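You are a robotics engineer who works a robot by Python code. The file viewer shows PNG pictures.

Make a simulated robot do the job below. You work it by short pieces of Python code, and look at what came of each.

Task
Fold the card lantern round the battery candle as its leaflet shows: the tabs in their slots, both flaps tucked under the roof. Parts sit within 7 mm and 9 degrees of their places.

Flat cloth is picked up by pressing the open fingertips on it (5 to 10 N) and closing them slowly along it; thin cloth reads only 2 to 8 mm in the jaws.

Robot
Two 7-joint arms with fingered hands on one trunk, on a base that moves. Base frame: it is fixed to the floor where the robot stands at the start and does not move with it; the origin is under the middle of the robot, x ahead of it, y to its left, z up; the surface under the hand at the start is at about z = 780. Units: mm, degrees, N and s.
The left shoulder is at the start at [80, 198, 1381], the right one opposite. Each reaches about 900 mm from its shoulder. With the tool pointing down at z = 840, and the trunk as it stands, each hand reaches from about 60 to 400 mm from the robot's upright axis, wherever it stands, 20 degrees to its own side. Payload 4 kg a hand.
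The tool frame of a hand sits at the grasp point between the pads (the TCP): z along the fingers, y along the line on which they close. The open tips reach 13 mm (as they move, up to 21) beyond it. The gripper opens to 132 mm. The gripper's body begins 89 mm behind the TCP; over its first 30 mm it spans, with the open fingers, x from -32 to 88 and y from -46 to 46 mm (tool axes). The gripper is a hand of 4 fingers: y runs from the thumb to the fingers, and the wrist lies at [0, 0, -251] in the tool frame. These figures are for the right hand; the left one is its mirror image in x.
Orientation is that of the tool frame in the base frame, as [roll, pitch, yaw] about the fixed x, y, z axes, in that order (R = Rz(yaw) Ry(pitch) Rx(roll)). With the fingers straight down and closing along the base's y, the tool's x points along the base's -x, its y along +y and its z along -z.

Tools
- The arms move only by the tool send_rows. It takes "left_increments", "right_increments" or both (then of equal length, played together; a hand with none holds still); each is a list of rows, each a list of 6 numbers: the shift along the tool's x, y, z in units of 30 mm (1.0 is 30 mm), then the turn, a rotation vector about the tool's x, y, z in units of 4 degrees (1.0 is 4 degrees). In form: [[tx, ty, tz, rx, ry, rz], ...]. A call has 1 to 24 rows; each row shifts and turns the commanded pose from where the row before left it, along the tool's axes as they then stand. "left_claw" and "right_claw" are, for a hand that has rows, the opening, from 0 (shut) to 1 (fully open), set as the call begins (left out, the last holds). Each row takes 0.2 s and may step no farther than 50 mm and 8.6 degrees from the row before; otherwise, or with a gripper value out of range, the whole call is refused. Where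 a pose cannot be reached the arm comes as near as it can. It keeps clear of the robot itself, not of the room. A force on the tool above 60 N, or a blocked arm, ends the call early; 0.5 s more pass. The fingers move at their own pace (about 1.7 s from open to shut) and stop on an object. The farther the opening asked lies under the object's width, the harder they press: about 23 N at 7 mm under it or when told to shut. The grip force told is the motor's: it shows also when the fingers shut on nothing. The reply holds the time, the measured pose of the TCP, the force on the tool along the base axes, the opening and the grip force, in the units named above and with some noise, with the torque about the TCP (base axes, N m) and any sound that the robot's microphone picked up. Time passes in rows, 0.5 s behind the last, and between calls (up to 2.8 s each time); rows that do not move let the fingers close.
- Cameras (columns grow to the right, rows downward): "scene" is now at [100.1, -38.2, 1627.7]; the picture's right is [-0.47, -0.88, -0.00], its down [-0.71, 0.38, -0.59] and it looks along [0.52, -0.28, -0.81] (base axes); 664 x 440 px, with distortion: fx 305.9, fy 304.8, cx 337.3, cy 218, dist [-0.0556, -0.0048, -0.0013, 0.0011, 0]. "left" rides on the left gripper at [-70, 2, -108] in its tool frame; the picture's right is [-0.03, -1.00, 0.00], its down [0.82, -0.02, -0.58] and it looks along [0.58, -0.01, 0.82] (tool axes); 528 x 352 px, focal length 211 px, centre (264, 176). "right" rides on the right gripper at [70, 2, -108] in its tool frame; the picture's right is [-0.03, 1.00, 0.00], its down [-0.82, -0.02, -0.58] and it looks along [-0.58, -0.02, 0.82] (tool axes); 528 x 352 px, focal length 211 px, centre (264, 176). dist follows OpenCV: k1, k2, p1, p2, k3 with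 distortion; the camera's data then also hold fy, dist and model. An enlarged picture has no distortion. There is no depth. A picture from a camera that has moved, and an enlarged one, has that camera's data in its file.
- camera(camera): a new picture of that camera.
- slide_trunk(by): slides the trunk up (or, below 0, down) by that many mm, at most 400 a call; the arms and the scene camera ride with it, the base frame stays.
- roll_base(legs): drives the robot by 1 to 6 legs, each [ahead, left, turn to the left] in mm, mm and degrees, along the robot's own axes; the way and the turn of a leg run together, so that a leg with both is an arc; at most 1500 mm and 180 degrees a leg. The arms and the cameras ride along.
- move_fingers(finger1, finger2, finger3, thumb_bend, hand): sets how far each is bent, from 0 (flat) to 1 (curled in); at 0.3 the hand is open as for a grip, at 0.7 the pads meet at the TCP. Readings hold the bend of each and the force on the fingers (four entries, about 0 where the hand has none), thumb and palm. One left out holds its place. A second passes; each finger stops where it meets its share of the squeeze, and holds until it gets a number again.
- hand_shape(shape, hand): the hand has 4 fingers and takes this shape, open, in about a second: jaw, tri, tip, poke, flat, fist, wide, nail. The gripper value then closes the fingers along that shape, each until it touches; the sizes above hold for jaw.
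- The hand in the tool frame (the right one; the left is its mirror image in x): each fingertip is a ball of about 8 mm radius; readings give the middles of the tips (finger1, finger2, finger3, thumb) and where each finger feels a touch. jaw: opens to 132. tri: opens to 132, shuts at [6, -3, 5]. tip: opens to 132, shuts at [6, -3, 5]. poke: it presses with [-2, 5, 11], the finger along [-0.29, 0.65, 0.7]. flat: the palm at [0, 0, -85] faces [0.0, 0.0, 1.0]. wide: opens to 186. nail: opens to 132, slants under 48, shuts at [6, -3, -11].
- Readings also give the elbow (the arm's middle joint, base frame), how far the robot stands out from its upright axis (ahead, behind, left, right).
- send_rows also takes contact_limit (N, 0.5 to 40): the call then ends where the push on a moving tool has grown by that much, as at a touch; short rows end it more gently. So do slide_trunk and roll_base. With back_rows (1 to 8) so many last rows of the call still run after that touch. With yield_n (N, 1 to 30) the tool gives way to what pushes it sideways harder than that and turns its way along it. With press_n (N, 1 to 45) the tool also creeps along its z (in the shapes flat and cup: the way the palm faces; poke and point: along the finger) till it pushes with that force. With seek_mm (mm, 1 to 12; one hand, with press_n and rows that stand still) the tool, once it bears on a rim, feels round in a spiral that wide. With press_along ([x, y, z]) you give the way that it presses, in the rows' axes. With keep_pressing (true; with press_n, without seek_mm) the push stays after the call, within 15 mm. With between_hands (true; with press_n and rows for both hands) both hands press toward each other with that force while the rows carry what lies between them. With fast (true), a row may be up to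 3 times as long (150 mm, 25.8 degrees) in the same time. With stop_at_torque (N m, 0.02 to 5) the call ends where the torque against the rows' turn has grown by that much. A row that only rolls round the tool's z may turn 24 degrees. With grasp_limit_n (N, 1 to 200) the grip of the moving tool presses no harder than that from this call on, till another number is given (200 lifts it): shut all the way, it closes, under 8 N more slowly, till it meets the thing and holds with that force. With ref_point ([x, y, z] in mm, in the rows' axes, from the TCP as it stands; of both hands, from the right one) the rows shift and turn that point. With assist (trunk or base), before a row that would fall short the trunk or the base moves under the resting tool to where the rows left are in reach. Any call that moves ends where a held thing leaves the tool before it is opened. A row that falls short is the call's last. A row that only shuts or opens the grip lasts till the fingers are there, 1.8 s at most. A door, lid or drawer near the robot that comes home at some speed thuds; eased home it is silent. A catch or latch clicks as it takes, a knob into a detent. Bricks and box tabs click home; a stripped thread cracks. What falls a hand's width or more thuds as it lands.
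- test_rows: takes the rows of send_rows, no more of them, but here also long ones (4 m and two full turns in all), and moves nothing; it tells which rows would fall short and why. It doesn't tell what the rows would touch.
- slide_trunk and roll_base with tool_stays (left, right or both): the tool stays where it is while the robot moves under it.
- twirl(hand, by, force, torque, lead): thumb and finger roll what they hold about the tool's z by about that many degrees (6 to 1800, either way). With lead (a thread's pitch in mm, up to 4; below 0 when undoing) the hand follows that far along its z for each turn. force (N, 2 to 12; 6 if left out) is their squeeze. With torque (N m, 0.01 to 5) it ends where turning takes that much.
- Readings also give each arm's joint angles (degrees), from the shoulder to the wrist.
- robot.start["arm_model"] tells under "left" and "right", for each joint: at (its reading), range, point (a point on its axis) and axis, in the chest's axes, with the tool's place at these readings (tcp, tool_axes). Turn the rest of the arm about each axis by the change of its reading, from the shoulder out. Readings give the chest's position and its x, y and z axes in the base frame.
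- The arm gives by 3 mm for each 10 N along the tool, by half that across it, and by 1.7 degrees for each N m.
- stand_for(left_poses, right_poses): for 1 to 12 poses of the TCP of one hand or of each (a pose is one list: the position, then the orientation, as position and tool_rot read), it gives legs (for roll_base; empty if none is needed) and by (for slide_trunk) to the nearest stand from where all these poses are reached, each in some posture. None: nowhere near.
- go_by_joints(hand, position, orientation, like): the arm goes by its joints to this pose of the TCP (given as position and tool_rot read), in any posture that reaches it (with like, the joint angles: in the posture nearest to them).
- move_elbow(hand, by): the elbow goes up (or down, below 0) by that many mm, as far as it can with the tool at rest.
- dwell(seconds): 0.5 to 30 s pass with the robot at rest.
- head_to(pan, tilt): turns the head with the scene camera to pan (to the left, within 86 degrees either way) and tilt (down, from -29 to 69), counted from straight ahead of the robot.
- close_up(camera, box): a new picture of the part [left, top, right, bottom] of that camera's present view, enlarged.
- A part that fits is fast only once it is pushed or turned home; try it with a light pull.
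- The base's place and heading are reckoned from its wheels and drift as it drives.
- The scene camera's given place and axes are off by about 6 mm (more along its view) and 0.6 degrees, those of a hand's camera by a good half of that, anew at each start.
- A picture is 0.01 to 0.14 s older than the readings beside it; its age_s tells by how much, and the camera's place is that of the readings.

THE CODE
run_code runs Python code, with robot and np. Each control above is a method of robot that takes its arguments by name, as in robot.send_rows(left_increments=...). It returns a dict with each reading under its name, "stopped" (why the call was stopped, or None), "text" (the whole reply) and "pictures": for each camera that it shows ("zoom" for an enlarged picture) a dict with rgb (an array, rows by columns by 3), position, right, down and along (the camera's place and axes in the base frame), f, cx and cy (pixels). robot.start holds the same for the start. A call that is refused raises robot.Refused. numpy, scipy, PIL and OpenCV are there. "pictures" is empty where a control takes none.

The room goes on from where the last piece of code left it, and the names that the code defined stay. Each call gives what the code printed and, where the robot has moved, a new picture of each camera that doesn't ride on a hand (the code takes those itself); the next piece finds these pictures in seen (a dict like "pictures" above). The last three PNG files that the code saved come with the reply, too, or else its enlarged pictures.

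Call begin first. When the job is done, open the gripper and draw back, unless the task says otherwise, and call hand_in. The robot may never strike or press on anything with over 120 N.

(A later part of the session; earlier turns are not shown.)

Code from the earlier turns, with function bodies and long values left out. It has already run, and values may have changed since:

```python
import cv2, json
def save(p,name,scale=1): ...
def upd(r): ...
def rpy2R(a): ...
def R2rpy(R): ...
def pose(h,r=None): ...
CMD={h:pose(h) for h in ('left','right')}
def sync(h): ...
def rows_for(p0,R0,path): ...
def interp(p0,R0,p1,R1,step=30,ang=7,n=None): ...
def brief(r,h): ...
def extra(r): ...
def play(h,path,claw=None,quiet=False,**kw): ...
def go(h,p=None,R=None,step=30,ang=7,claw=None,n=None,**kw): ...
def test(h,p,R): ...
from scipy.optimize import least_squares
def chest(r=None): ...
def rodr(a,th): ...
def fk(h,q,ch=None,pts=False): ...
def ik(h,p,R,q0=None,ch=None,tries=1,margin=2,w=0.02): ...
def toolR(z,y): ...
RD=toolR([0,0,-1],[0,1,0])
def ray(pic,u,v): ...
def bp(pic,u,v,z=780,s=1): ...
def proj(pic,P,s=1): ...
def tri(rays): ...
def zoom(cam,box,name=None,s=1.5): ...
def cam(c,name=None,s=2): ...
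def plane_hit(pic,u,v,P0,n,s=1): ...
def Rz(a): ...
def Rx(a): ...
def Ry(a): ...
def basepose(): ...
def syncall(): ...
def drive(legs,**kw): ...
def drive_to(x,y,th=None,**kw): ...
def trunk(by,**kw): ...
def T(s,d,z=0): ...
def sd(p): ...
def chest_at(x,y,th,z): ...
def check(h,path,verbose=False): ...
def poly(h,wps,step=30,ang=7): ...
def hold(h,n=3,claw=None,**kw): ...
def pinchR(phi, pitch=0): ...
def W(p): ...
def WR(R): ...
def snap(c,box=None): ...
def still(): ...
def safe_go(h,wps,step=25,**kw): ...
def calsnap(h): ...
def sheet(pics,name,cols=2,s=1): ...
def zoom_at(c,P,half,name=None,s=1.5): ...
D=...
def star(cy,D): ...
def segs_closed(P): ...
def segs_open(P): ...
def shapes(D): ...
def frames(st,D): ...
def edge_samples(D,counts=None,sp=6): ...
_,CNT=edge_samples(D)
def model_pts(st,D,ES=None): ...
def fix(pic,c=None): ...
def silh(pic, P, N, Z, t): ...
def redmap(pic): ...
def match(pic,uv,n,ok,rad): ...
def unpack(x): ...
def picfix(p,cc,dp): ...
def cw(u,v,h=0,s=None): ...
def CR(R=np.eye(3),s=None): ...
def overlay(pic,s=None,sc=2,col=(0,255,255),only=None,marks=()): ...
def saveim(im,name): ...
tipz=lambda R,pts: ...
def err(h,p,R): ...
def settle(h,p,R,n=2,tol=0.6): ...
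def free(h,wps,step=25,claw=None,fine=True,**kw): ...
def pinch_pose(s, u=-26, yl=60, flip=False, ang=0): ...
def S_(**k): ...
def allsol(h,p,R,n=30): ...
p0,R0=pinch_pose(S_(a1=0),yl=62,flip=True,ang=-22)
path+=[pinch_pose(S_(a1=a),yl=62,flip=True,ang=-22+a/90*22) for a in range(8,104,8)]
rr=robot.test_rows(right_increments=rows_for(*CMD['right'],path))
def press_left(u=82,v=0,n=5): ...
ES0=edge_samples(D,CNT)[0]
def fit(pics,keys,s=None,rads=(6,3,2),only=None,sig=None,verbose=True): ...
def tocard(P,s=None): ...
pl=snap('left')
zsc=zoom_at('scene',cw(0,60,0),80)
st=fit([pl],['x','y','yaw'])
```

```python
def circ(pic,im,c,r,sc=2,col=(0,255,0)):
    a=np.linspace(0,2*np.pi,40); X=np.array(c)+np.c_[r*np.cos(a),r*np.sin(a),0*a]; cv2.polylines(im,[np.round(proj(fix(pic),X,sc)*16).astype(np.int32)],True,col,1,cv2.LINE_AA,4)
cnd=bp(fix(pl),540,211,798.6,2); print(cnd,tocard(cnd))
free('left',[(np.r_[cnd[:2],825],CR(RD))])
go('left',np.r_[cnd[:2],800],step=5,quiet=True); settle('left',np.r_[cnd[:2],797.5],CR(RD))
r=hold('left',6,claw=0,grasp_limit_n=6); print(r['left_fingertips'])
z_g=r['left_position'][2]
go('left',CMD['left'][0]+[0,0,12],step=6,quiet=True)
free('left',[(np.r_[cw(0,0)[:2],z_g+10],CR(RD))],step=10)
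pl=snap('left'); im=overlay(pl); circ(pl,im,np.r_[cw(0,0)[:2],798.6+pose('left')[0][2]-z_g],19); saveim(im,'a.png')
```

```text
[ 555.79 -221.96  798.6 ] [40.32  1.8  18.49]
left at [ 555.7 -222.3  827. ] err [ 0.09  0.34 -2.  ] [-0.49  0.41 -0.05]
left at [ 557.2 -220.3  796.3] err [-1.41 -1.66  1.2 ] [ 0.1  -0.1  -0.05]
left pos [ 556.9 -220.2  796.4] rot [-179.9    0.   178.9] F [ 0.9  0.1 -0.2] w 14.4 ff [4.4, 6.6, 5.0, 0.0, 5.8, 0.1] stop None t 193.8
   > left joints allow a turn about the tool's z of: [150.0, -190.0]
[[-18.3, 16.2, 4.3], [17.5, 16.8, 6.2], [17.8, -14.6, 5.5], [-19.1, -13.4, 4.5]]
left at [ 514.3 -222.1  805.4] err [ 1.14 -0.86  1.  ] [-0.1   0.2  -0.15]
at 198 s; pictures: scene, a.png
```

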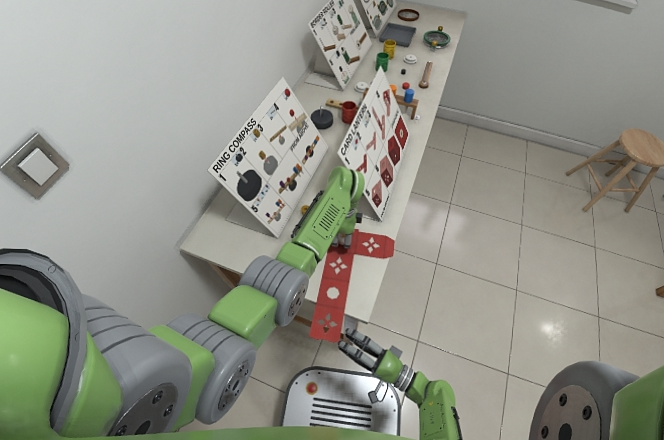

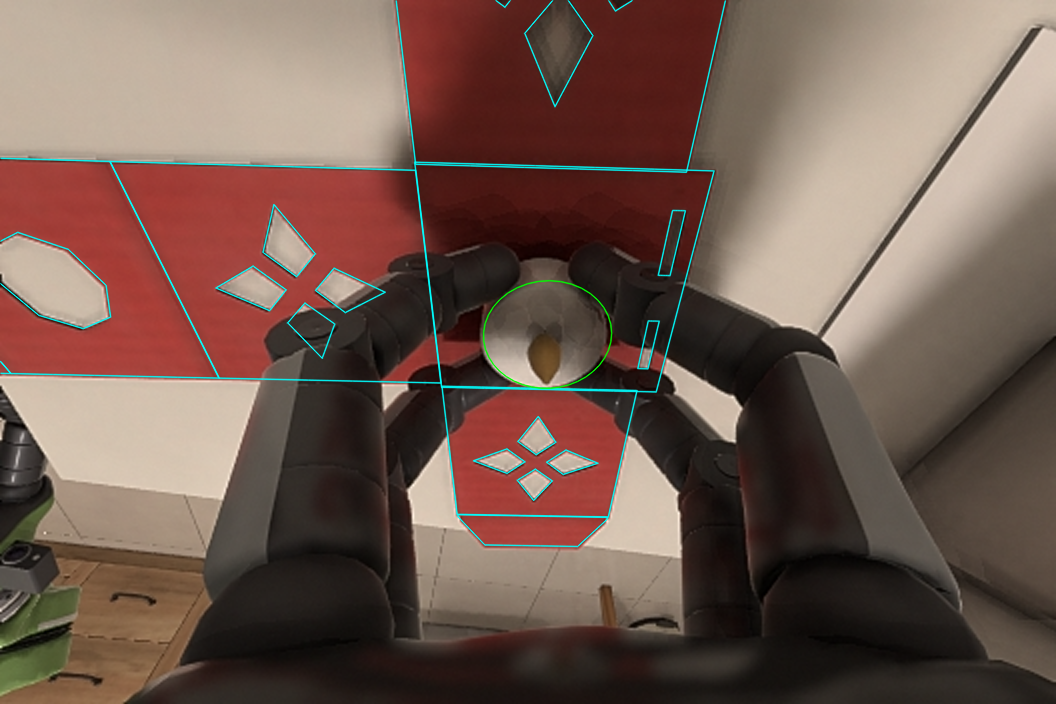

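```python
r=go('left',CMD['left'][0]+[0,-0.5,-13],step=2,contact_limit=2)
hold('left',5,claw=0.36,quiet=True)
go('left',CMD['left'][0]+[0,0,55],step=10,quiet=True)
pl=snap('left'); st=fit([pl],['x','y','yaw']); im=overlay(pl); circ(pl,im,np.r_[cw(0,0)[:2],798.6],19); saveim(im,'a.png')
free('left',[(cw(82,0,65),CR(Ry(12)@RD))],claw=0.3,fine=False)
press_left(n=4)
ims=[]
for k in range(4):
    pl=snap('left'); im=overlay(pl); circ(pl,im,np.r_[cw(0,0)[:2],798.6],19); ims.append(im[300:560,380:700]); r=upd(robot.dwell(seconds=4)); print(r['left_force'],r['left_position'],r['left_finger forces'])
sheet(ims,'b.png',2,1.5)
```

```text
left pos [ 516.4 -224.3  796.9] rot [179.9   0.2 178.9] F [-0.2  0.3  0.6] w 14.4 ff [4.3, 8.1, 7.3, 0.0, 9.4, 0.0] stop stopped in row 7 (left hand): the force on the tool changed by as much as was asked; the commanded pose now lies on the row's line, as far along as the tool got t 199.7
   > left joints allow a turn about the tool's z of: [160.0, -190.0]
   > stopped in row 7 (left hand): the force on the tool changed by as much as was asked; the commanded pose now lies on the row's line, as far along as the tool got
fit {'x': 514.5, 'y': -223.3, 'yaw': -1.2} n [{'floor': 23, 'wall': 34, 'roof': 42, 'front': 3, 'doorF': 20, 'doorN': 49, 'flapN': 16}] rms 0.69
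left at [ 596.9 -225.   807.8] err [-0.4  -0.01 -0.8 ] [-0.1  0.1  0.4]
left pos [ 596.7 -225.3  800.3] rot [179.9 -11.8 178.4] F [ 0.6 -0.4  3.6] w 41.6 ff [3.2, 0.1, 0.1, 0.0, 0.0, 0.0] stop None t 210.8
   > left joints allow a turn about the tool's z of: [140.0, -210.0]
[0.1, 1.4, 2.3] [596.7, -225.5, 800.4] [3.0, 0.1, 0.0, 0.0, 0.0, 0.0]
[0.5, -0.1, 3.6] [596.7, -225.5, 800.6] [3.5, 0.1, 0.1, 0.0, 0.0, 0.0]
[-0.7, -0.4, 4.7] [597.0, -226.3, 799.8] [4.1, 0.0, 0.0, 0.1, 0.0, 0.0]
[0.3, 0.6, 3.1] [597.1, -226.1, 800.0] [4.0, 0.0, 0.0, 0.0, 0.0, 0.1]
at 227 s; pictures: scene, a.png, b.png
```

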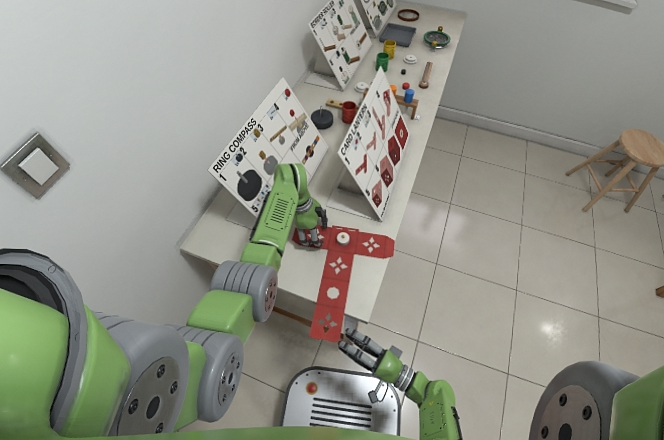

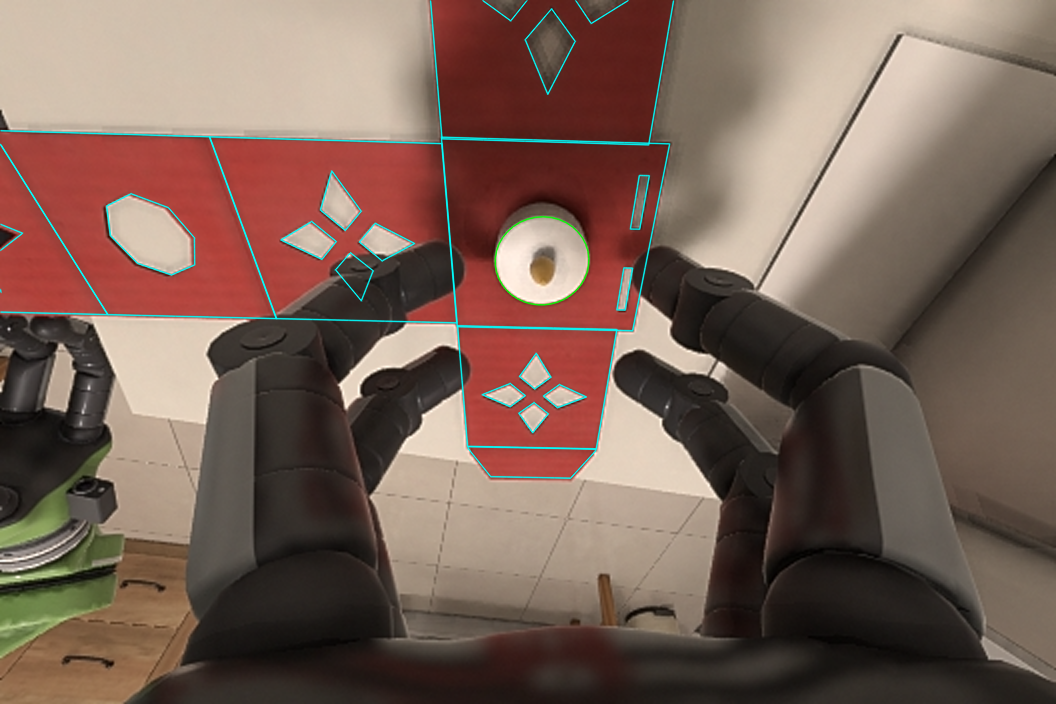

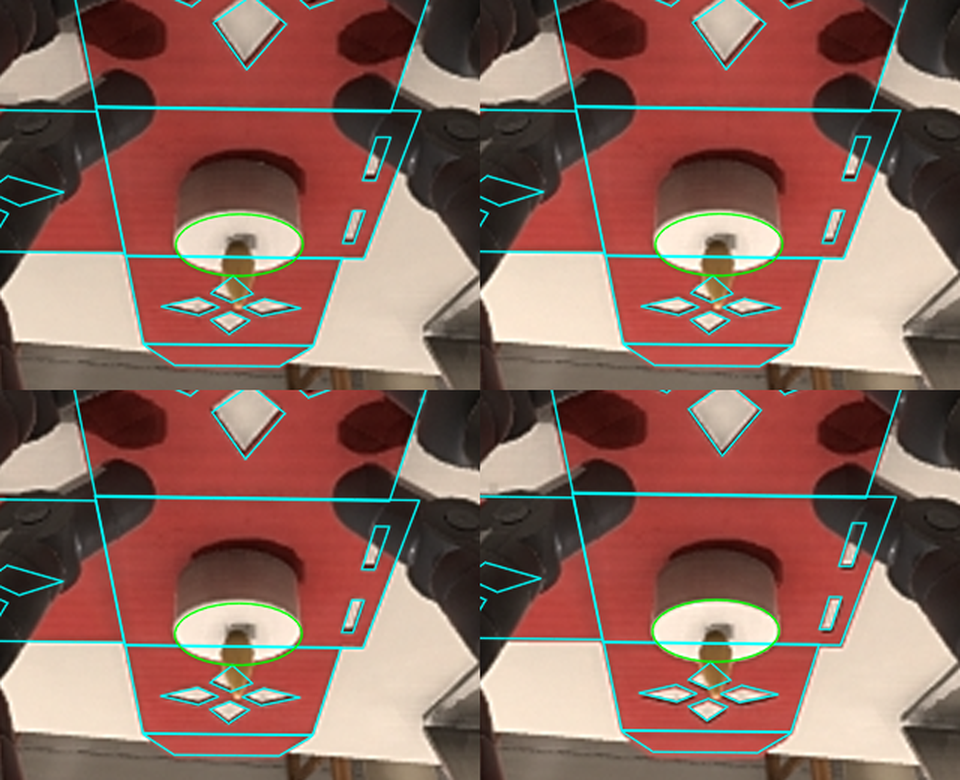

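```python
def press_hold(h,n,Rnew=None):
    sync(h); p,R=CMD[h]; R2=R if Rnew is None else Rnew
    return play(h,[(p,R2)]*6,press_n=n,keep_pressing=True,press_along=[float(x) for x in R.T@[0,0,-1]])
press_hold('left',7,Rx(0.9)@pose('left')[1])
st=fit([snap('left')],['x','y','yaw'])
p0,R0=pinch_pose(S_(a1=0),yl=62,flip=True,ang=-22)
free('right',[(p0+[0,0,1],R0)],step=10)
hold('right',5,claw=0.07)
path=[pinch_pose(S_(a1=a),yl=62,flip=True,ang=-22+a/90*22) for a in np.arange(2.5,45.1,2.5)]
r=play('right',path); brief(r,'left')
pl=snap('left'); zsc=zoom_at('scene',cw(0,100,80),100)
s1=fit([zsc],['a1','a2','a3'],S_(a1=45),rads=(10,5,2))
saveim(overlay(pl,s1),'a.png'); saveim(overlay(zsc,s1,sc=1.5),'b.png')
```

```text
left pos [ 597.3 -226.1  799.8] rot [179.2 -11.8 178.7] F [1.6 1.9 7.9] w 38.3 ff [4.0, 0.0, 0.0, 0.0, 3.8, 0.0] stop None t 228.1
   > left joints allow a turn about the tool's z of: [140.0, -210.0]
fit {'x': 516.0, 'y': -224.3, 'yaw': -1.3} n [{'floor': 20, 'wall': 7, 'roof': 32, 'front': 16, 'doorF': 39, 'flapF': 8, 'doorN': 42, 'flapN': 15}] rms 0.47
right at [495.3  50.5 780.2] err [ 0.86 -1.31  0.91] [0.08 0.18 0.11]
right pos [495.2  50.6 780.3] rot [89.8  0.  66.6] F [0.2 0.4 0.1] w 9.9 ff [0.1, 0.0, 0.1, 0.0, 0.0, 0.0] stop None t 233.5
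   > right joints allow a turn about the tool's z of: [300.0, -40.0]
right pos [497.3 -19.1 943.5] rot [101.3 -43.9  73.2] F [ 0.2 -0.5 -0.7] w 9.8 ff [0.0, 0.1, 0.3, 0.0, 0.0, 0.1] stop None t 237.8
   > right joints allow a turn about the tool's z of: [220.0, -150.0]
left pos [ 597.7 -224.2  800.6] rot [179.4 -11.8 178.6] F [0.3 0.8 6.6] w 39.9 ff [1.1, 0.1, 0.0, 0.1, 5.9, 0.0] stop None t 237.8
fit {'a1': 38.9, 'a2': 7.3, 'a3': 3.2} n [{'floor': 19, 'wall': 31, 'roof': 20, 'front': 32, 'doorF': 27, 'flapF': 11, 'doorN': 43, 'flapN': 16}] rms 0.96
at 238 s; pictures: scene, a.png, b.png
```

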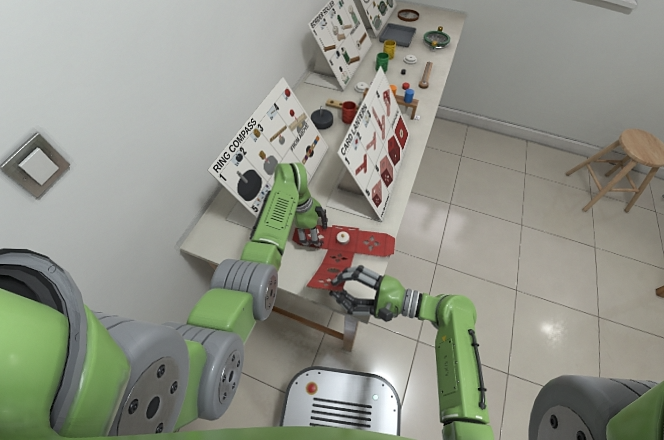

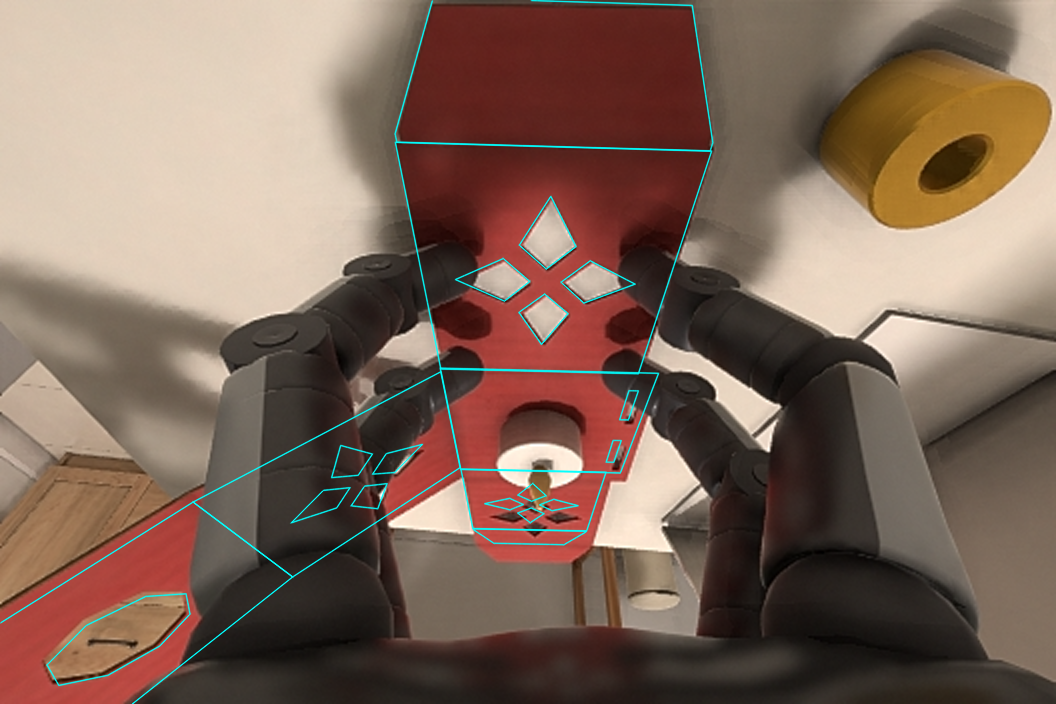

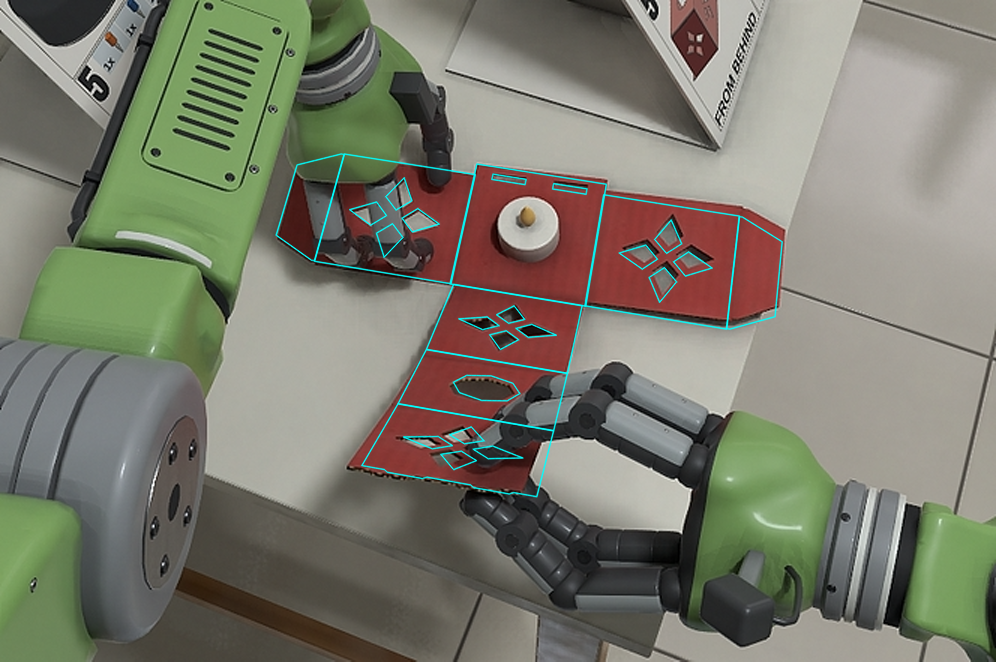

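```python
_frames0=frames
def frames(st,D):
    F=_frames0(st,D); tl=st.get('tl',0)
    if tl:
        o,R=F['floor']; c=o+R@np.array([D['dh'],0,0]); Q=R@Ry(tl)@R.T
        for n in F:
            if n not in ('doorF','flapF'): F[n]=(c+Q@(F[n][0]-c),Q@F[n][1])
    return F
st['tl']=0
s1=fit([zsc,pl],['a1','a2','a3','tl','dN'],dict(s1,tl=3),rads=(8,4,2))
hold('right',5,claw=0.45)
path=[pinch_pose(S_(a1=a),yl=62,flip=True,ang=-22+a/90*22) for a in np.arange(42.5,29,-2.5)]
r=play('right',path)
pl=snap('left'); zsc=zoom_at('scene',cw(0,100,80),100); pr=snap('right')
s1=fit([zsc,pl,pr],['a1','a2','a3','tl'],S_(a1=25),rads=(20,10,5,2))
saveim(overlay(pr,s1),'a.png'); saveim(overlay(zsc,s1,sc=1.5),'b.png')
```

```text
fit {'a1': 37.1, 'a2': 9.8, 'a3': 2.7, 'tl': 2.0, 'dN': 2.6} n [{'floor': 20, 'wall': 28, 'roof': 20, 'front': 43, 'doorF': 27, 'flapF': 11, 'doorN': 43, 'flapN': 16}, {'floor': 14, 'wall': 8, 'roof': 22, 'doorF': 38, 'flapF': 8, 'doorN': 27, 'flapN': 12}] rms 0.9
right pos [497.1 -19.  943.3] rot [101.3 -43.9  73.2] F [-0.1 -0.9 -0.7] w 58.9 ff [0.0, 0.0, 0.0, 0.0, 0.2, 0.0] stop None t 239.9
   > right joints allow a turn about the tool's z of: [220.0, -150.0]
right pos [498.9  18.  896.6] rot [ 98.6 -29.2  71.9] F [-0.6  0.6  0. ] w 58.9 ff [0.0, 0.0, 0.0, 0.0, 0.1, 0.1] stop None t 241.5
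   > right joints allow a turn about the tool's z of: [250.0, -110.0]
fit {'a1': 20.6, 'a2': 1.6, 'a3': 4.1, 'tl': 0.7} n [{'floor': 28, 'wall': 39, 'roof': 25, 'front': 44, 'doorF': 27, 'flapF': 11, 'doorN': 52, 'flapN': 16}, {'floor': 19, 'wall': 7, 'roof': 20, 'doorF': 37, 'flapF': 8, 'doorN': 36, 'flapN': 13}, {'floor': 8, 'wall': 17, 'roof': 19, 'front': 35, 'doorF': 26, 'flapF': 6, 'doorN': 4}] rms 0.95
at 241 s; pictures: scene, a.png, b.png
```

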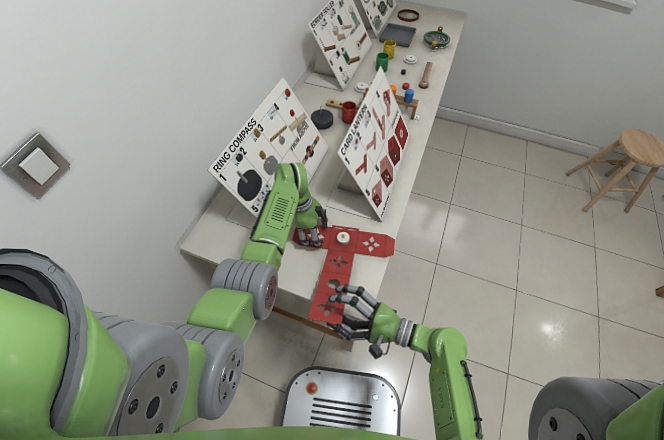

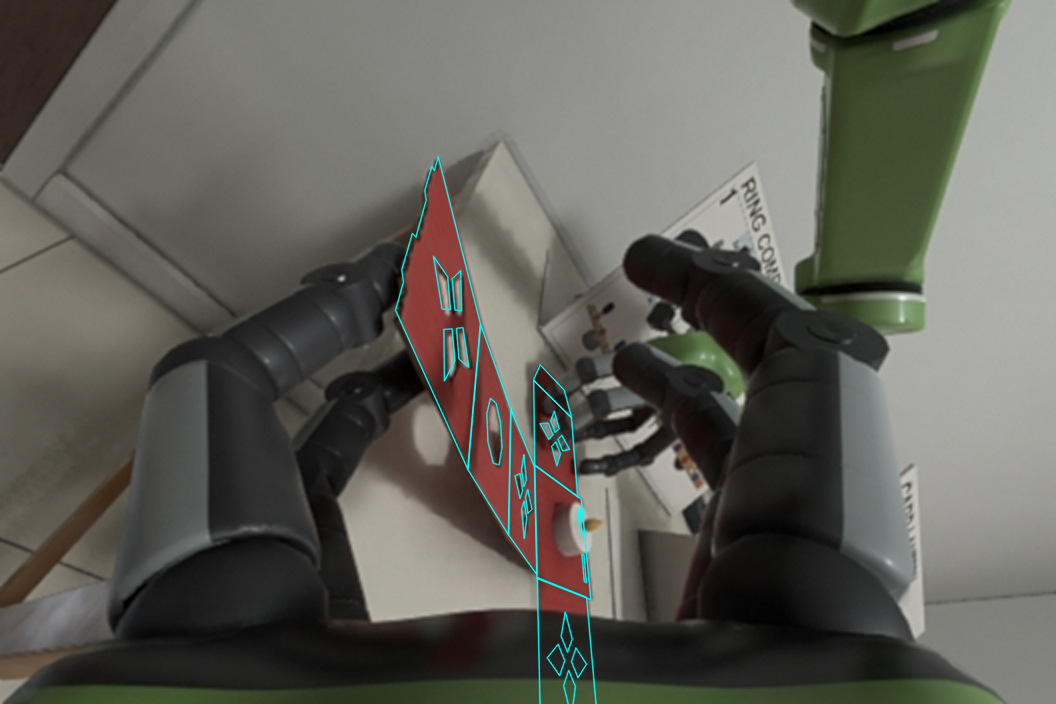

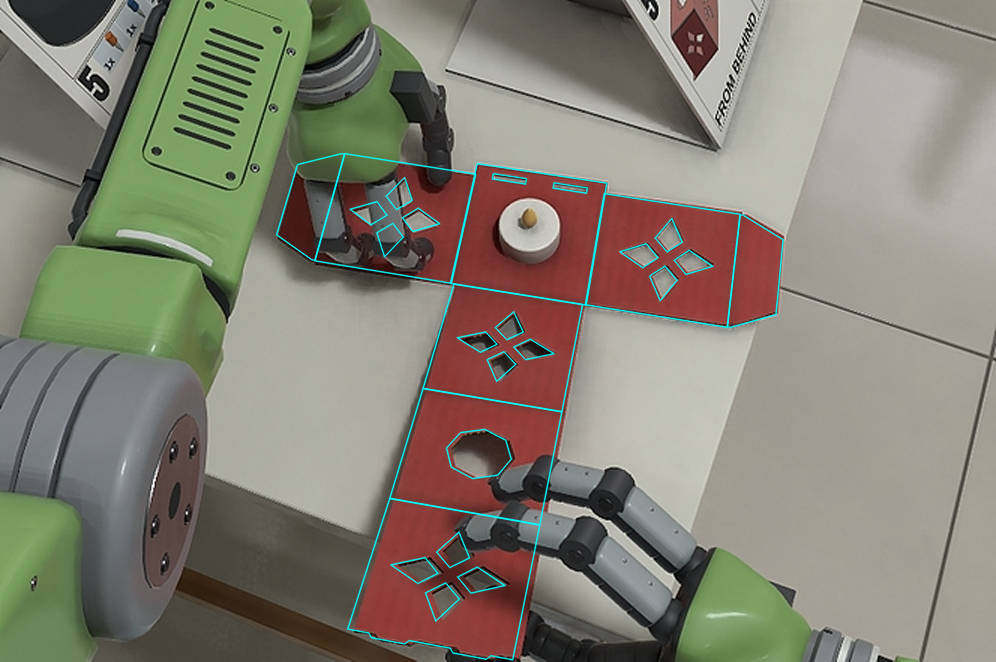

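```python
def arc1(a): return pinch_pose(S_(a1=a),yl=58,flip=True,ang=min(0,-22+a/90*22))
sync('right')
hold('right',4,claw=0.12,quiet=True)
r=play('right',[arc1(a) for a in np.arange(32.5,70.1,2.5)]); brief(r,'left')
pl=snap('left'); zsc=zoom_at('scene',cw(0,60,100),100); pr=snap('right')
s1=fit([zsc,pl,pr],['a1','a2','a3','tl','dN'],S_(a1=60,a2=11,a3=3,tl=2),rads=(10,5,2))
saveim(overlay(pr,s1),'a.png'); saveim(overlay(zsc,s1,sc=1.5),'b.png')
```

```text
right pos [ 490.6 -106.6  995.2] rot [103.1 -69.1  75. ] F [0.2 0.1 0.4] w 15.4 ff [0.1, 0.1, 0.1, 0.0, 0.1, 0.0] stop None t 247.4
   > right joints allow a turn about the tool's z of: [180.0, -180.0]
left pos [ 598.3 -226.2  800.5] rot [179.4 -11.7 178.6] F [1.1 0.8 7. ] w 38.6 ff [3.0, 0.0, 0.0, 0.1, 4.1, 0.0] stop None t 247.4
fit {'a1': 64.2, 'a2': 1.5, 'a3': -2.2, 'tl': 6.5, 'dN': -8.7} n [{'floor': 14, 'wall': 5, 'roof': 14, 'front': 13, 'doorF': 26, 'flapF': 11, 'doorN': 39}, {'floor': 13, 'wall': 10, 'doorF': 37, 'flapF': 4, 'doorN': 16, 'flapN': 11}, {'floor': 9, 'wall': 9, 'roof': 10, 'doorF': 23, 'flapF': 6}] rms 0.96
at 247 s; pictures: scene, a.png, b.png
```

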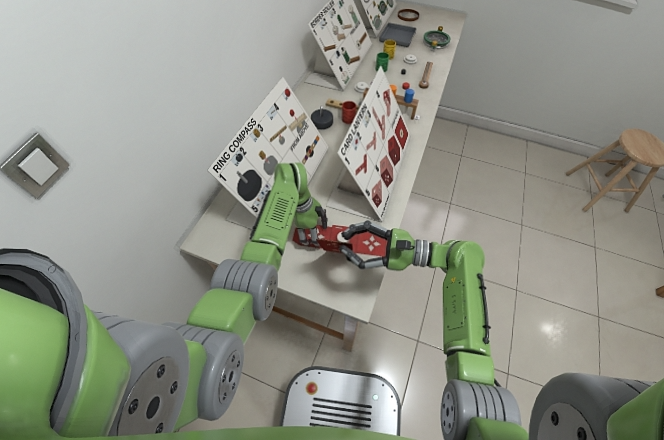

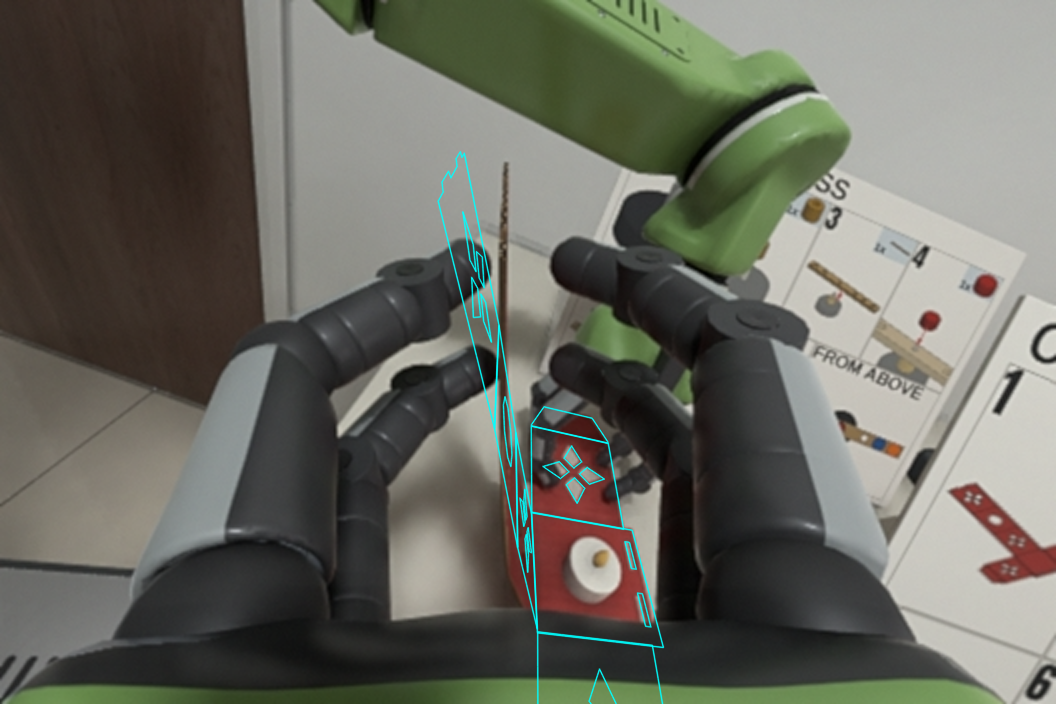

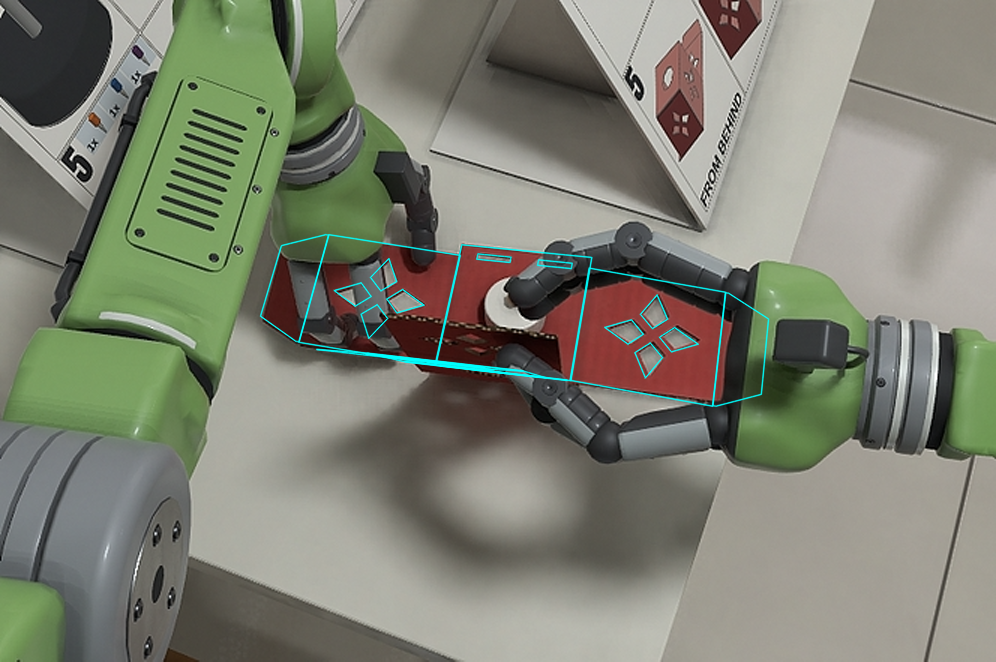

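```python
r=play('right',[arc1(a) for a in np.arange(72.5,105.1,2.5)]); brief(r,'left')
pl=snap('left'); zsc=zoom_at('scene',cw(0,0,120),100); pr=snap('right')
s1=fit([zsc,pl],['a1','a2','a3','tl'],S_(a1=90,a2=18,a3=3,tl=1),rads=(10,5,2))
saveim(overlay(pr,s1),'a.png'); saveim(overlay(zsc,s1,sc=1.5),'b.png'); saveim(overlay(pl,s1),'c.png')
```

```text
right pos [ 488.4 -243.9 1001. ] rot [-89.8 -75.1 -91.1] F [ 0.1  0.3 -0.5] w 15.4 ff [0.0, 0.1, 0.2, 0.0, 0.0, 0.0] stop None t 250.5
   > right joints allow a turn about the tool's z of: [140.0, -210.0]
left pos [ 597.6 -226.1  800.5] rot [179.4 -11.7 178.5] F [-0.8  1.1  7.5] w 39.7 ff [2.5, 0.1, 0.0, 0.1, 4.9, 0.1] stop None t 250.5
fit {'a1': 91.9, 'a2': 26.1, 'a3': -12.2, 'tl': 0.4} n [{'floor': 6, 'roof': 27, 'front': 45, 'doorF': 21, 'flapF': 11, 'doorN': 49, 'flapN': 16}, {'floor': 19, 'wall': 6, 'doorF': 29, 'flapF': 2, 'doorN': 10, 'flapN': 12}] rms 1.06
at 251 s; pictures: scene, a.png, b.png, c.png
```

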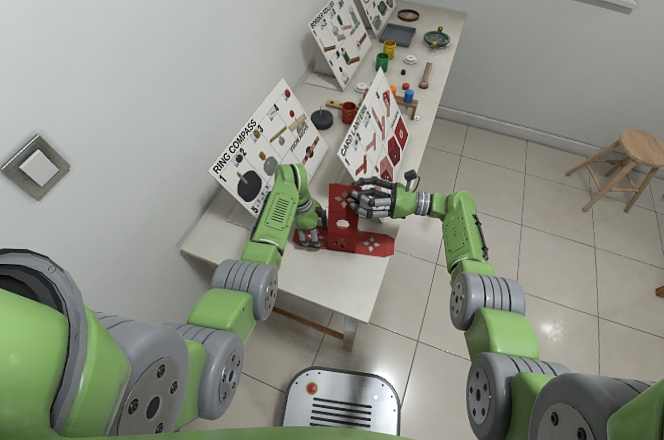

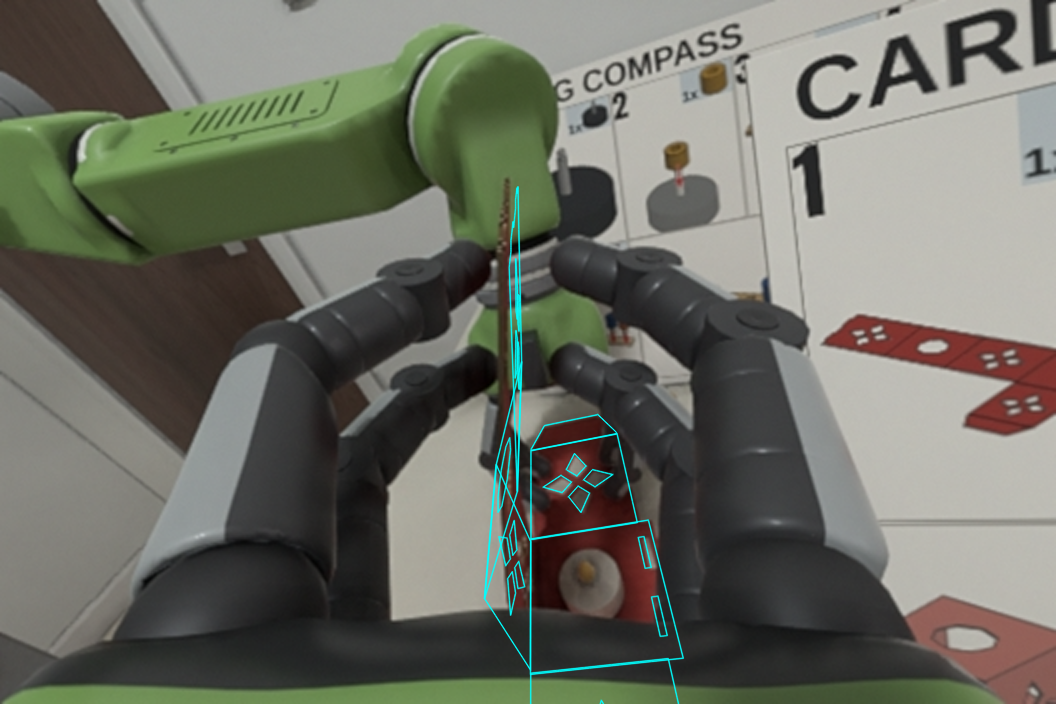

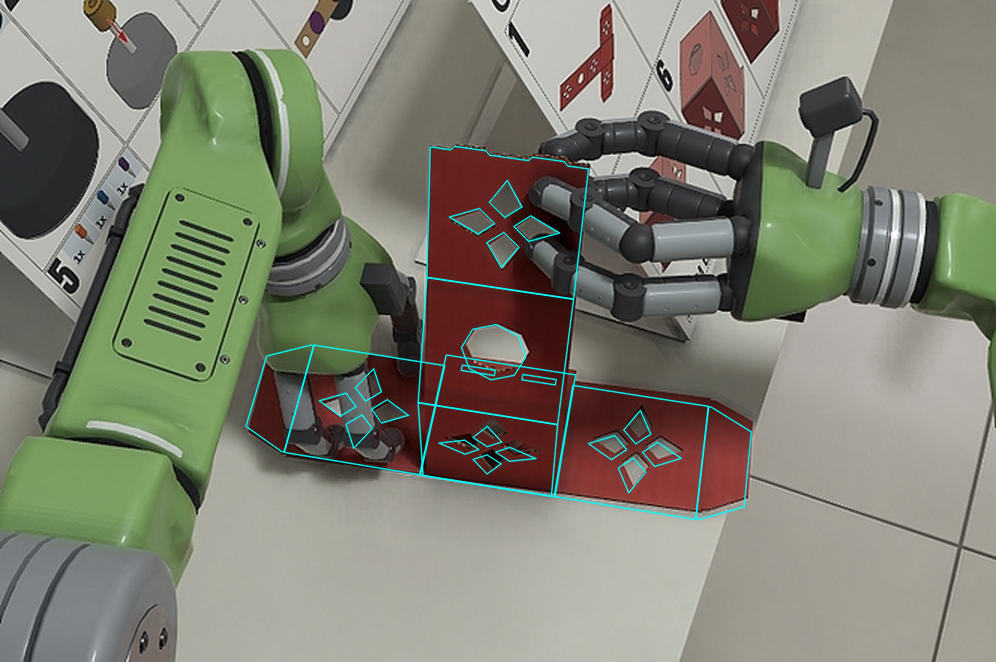

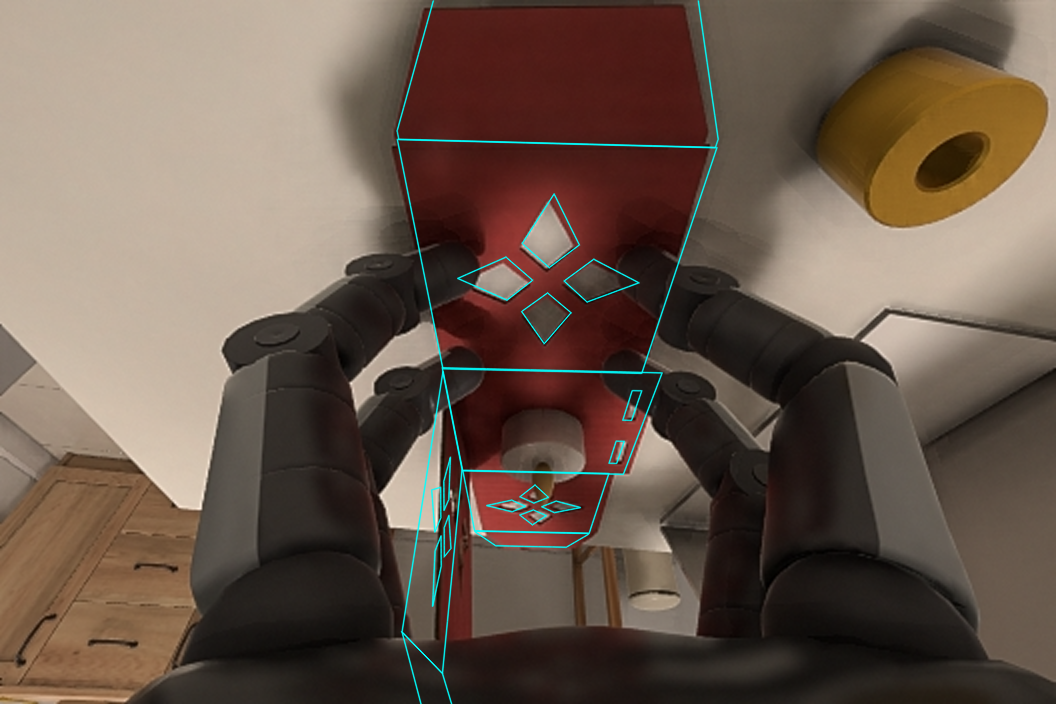

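```python
hold('right',5,claw=0.5,quiet=True)
ims=[]
for a in (95,85,75,65):
    r=go('right',*arc1(a),step=12,quiet=True); ims.append(snap('right'))
sheet(ims,'a.png')
pl=snap('left'); zsc=zoom_at('scene',cw(0,40,120),100); pr=ims[-1]
save(zsc,'b.png',1.5); save(pl,'c.png',2)
```

```text
at 258 s; pictures: scene, a.png, b.png, c.png
```

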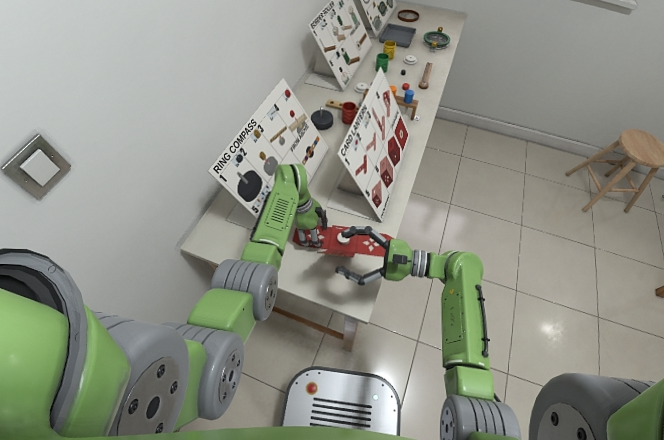

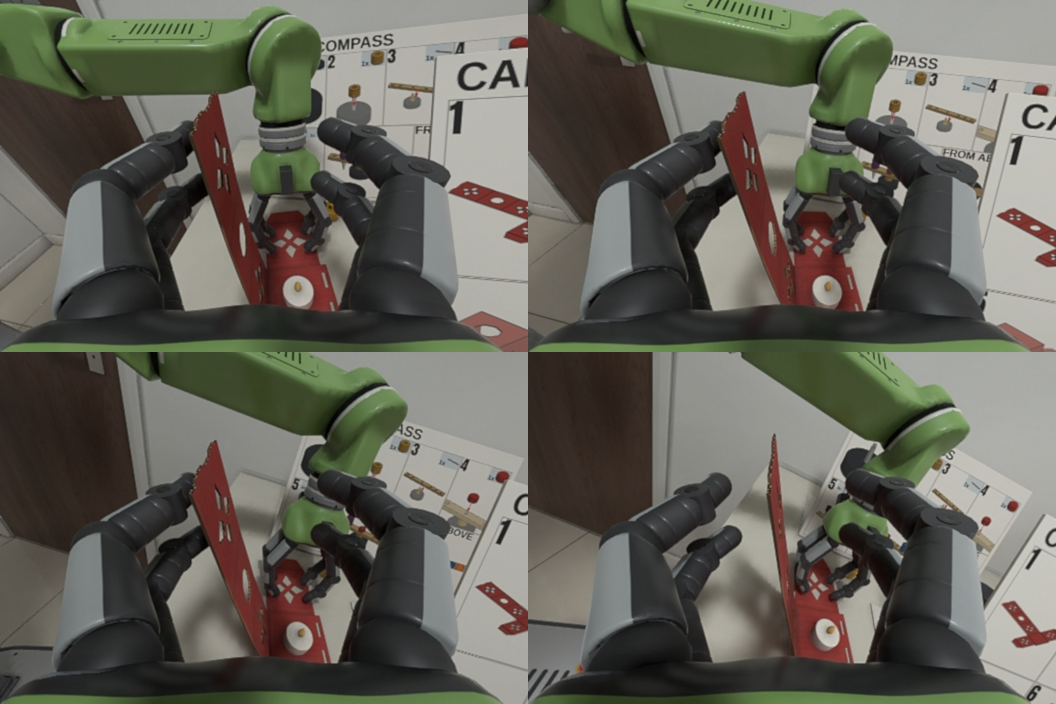

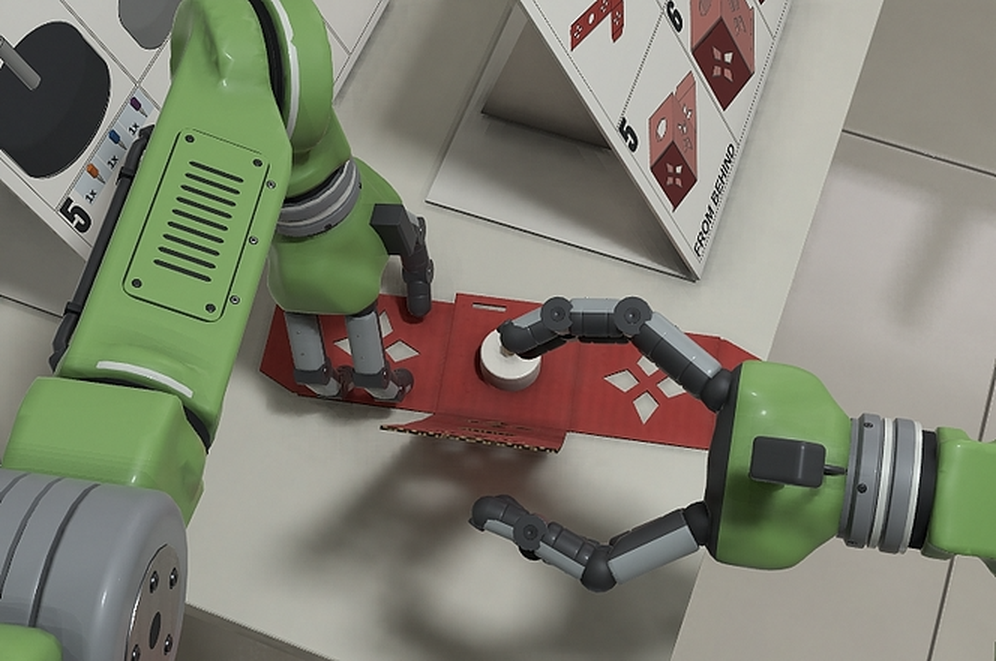

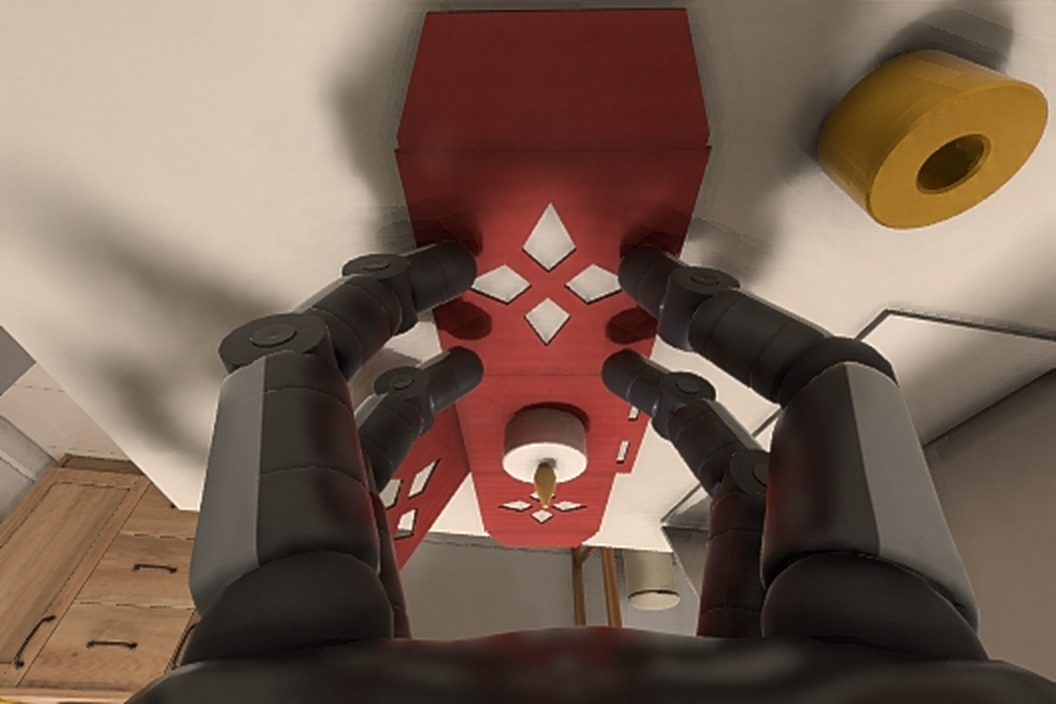

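```python
sync('right'); p,R=CMD['right']
free('right',[(p+[-75,0,0],R)],fine=False)
pl=snap('left'); pr=snap('right'); st.update(a1=63,a2=1,a3=0); st=fit([pl,pr],['x','y','yaw','a1','a2','a3'],rads=(8,4,2))
sync('left'); p,R=CMD['left']
path=interp(p,R,p+[0,24,0],R,step=3)
r=play('left',path,press_n=4,keep_pressing=True,press_along=[float(x) for x in R.T@[0,0,-1]])
pl=snap('left'); s2=fit([pl],['x','y','yaw'],S_(y=st['y']+24),rads=(10,5,2),only=['floor','doorF','flapF','doorN','flapN'])
saveim(overlay(pl,s2),'a.png')
```

```text
fit {'x': 514.4, 'y': -226.3, 'yaw': 0.4, 'a1': 61.0, 'a2': 2.1, 'a3': -2.8} n [{'floor': 18, 'wall': 20, 'doorF': 35, 'flapF': 8, 'doorN': 43, 'flapN': 16}, {'floor': 11, 'wall': 8, 'roof': 7, 'front': 2, 'doorF': 17, 'flapF': 8, 'doorN': 37}] rms 0.62
left pos [ 597.7 -201.2  800.6] rot [179.3 -11.9 178.6] F [ 0.3 -0.3  3.4] w 38.8 ff [0.1, 0.0, 0.0, 0.0, 3.9, 0.0] stop None t 261.1
   > left joints allow a turn about the tool's z of: [140.0, -210.0]
fit {'x': 509.3, 'y': -204.3, 'yaw': 0.6} n [{'floor': 3, 'doorF': 11, 'flapF': 7, 'doorN': 10, 'flapN': 4}] rms 1.21
at 261 s; pictures: scene, a.png
```

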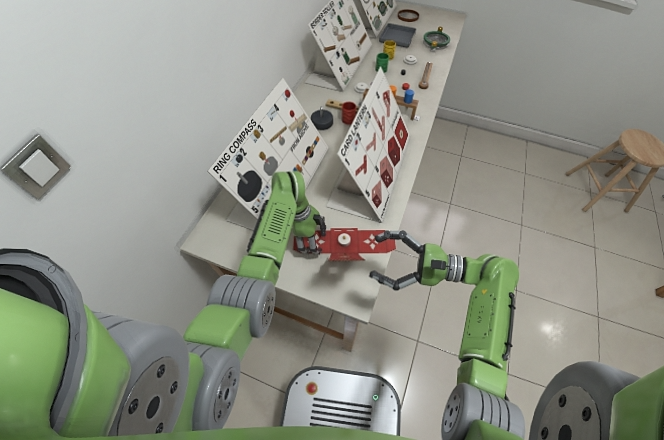

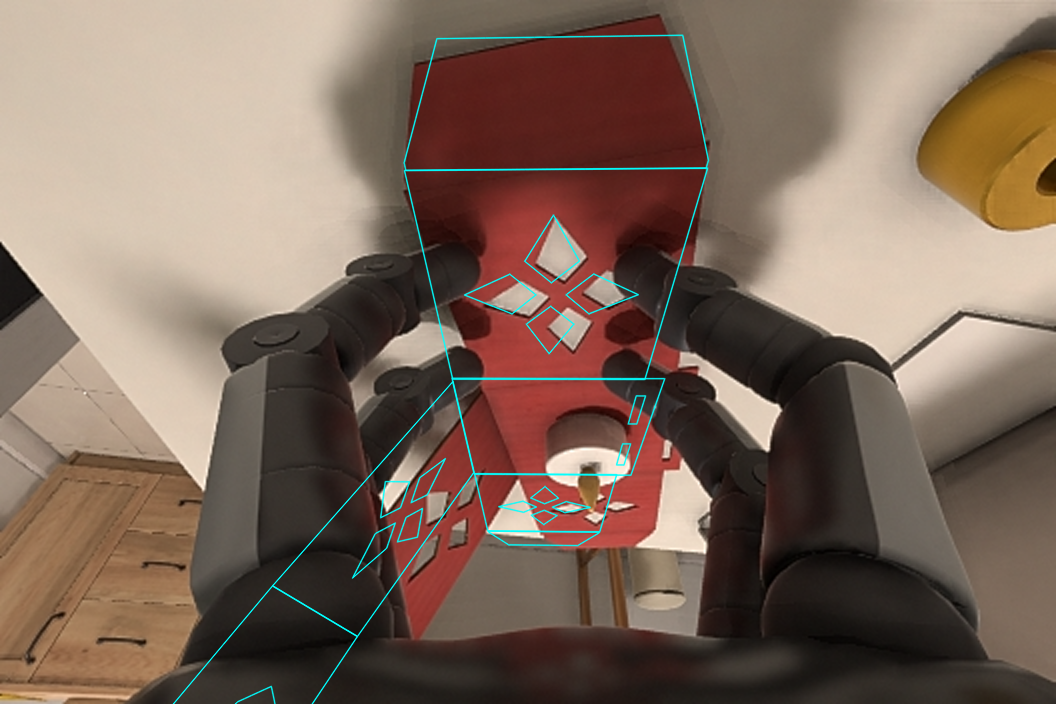

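```python
sync('left'); go('left',CMD['left'][0]+[0,0,25],step=8,quiet=True)
pl=snap('left'); pr=snap('right'); zsc=zoom_at('scene',cw(0,20,0),75)
s2=fit([zsc],['x','y','yaw'],S_(x=511,y=-220,yaw=10),rads=(12,6,3),only=['floor','doorF','flapF','doorN','flapN'])
s2=fit([pl,pr,zsc],['x','y','yaw','a1','a2','a3'],s2,rads=(6,3,2))
saveim(overlay(pl,s2),'a.png'); saveim(overlay(pr,s2),'b.png'); saveim(overlay(zsc,s2,1.5),'c.png')
```

```text
fit {'x': 511.4, 'y': -221.1, 'yaw': 9.4} n [{'floor': 28, 'doorF': 34, 'flapF': 12, 'doorN': 48, 'flapN': 9}] rms 0.25
fit {'x': 512.4, 'y': -221.0, 'yaw': 9.3, 'a1': 59.5, 'a2': 3.4, 'a3': -0.6} n [{'floor': 7, 'wall': 36, 'roof': 2, 'doorF': 40, 'flapF': 13, 'doorN': 48, 'flapN': 15}, {'floor': 8, 'wall': 8, 'roof': 6, 'doorF': 36, 'flapF': 8, 'doorN': 36}, {'floor': 28, 'wall': 30, 'roof': 32, 'front': 33, 'doorF': 32, 'flapF': 11, 'doorN': 49, 'flapN': 9}] rms 0.62
at 262 s; pictures: scene, a.png, b.png, c.png
```

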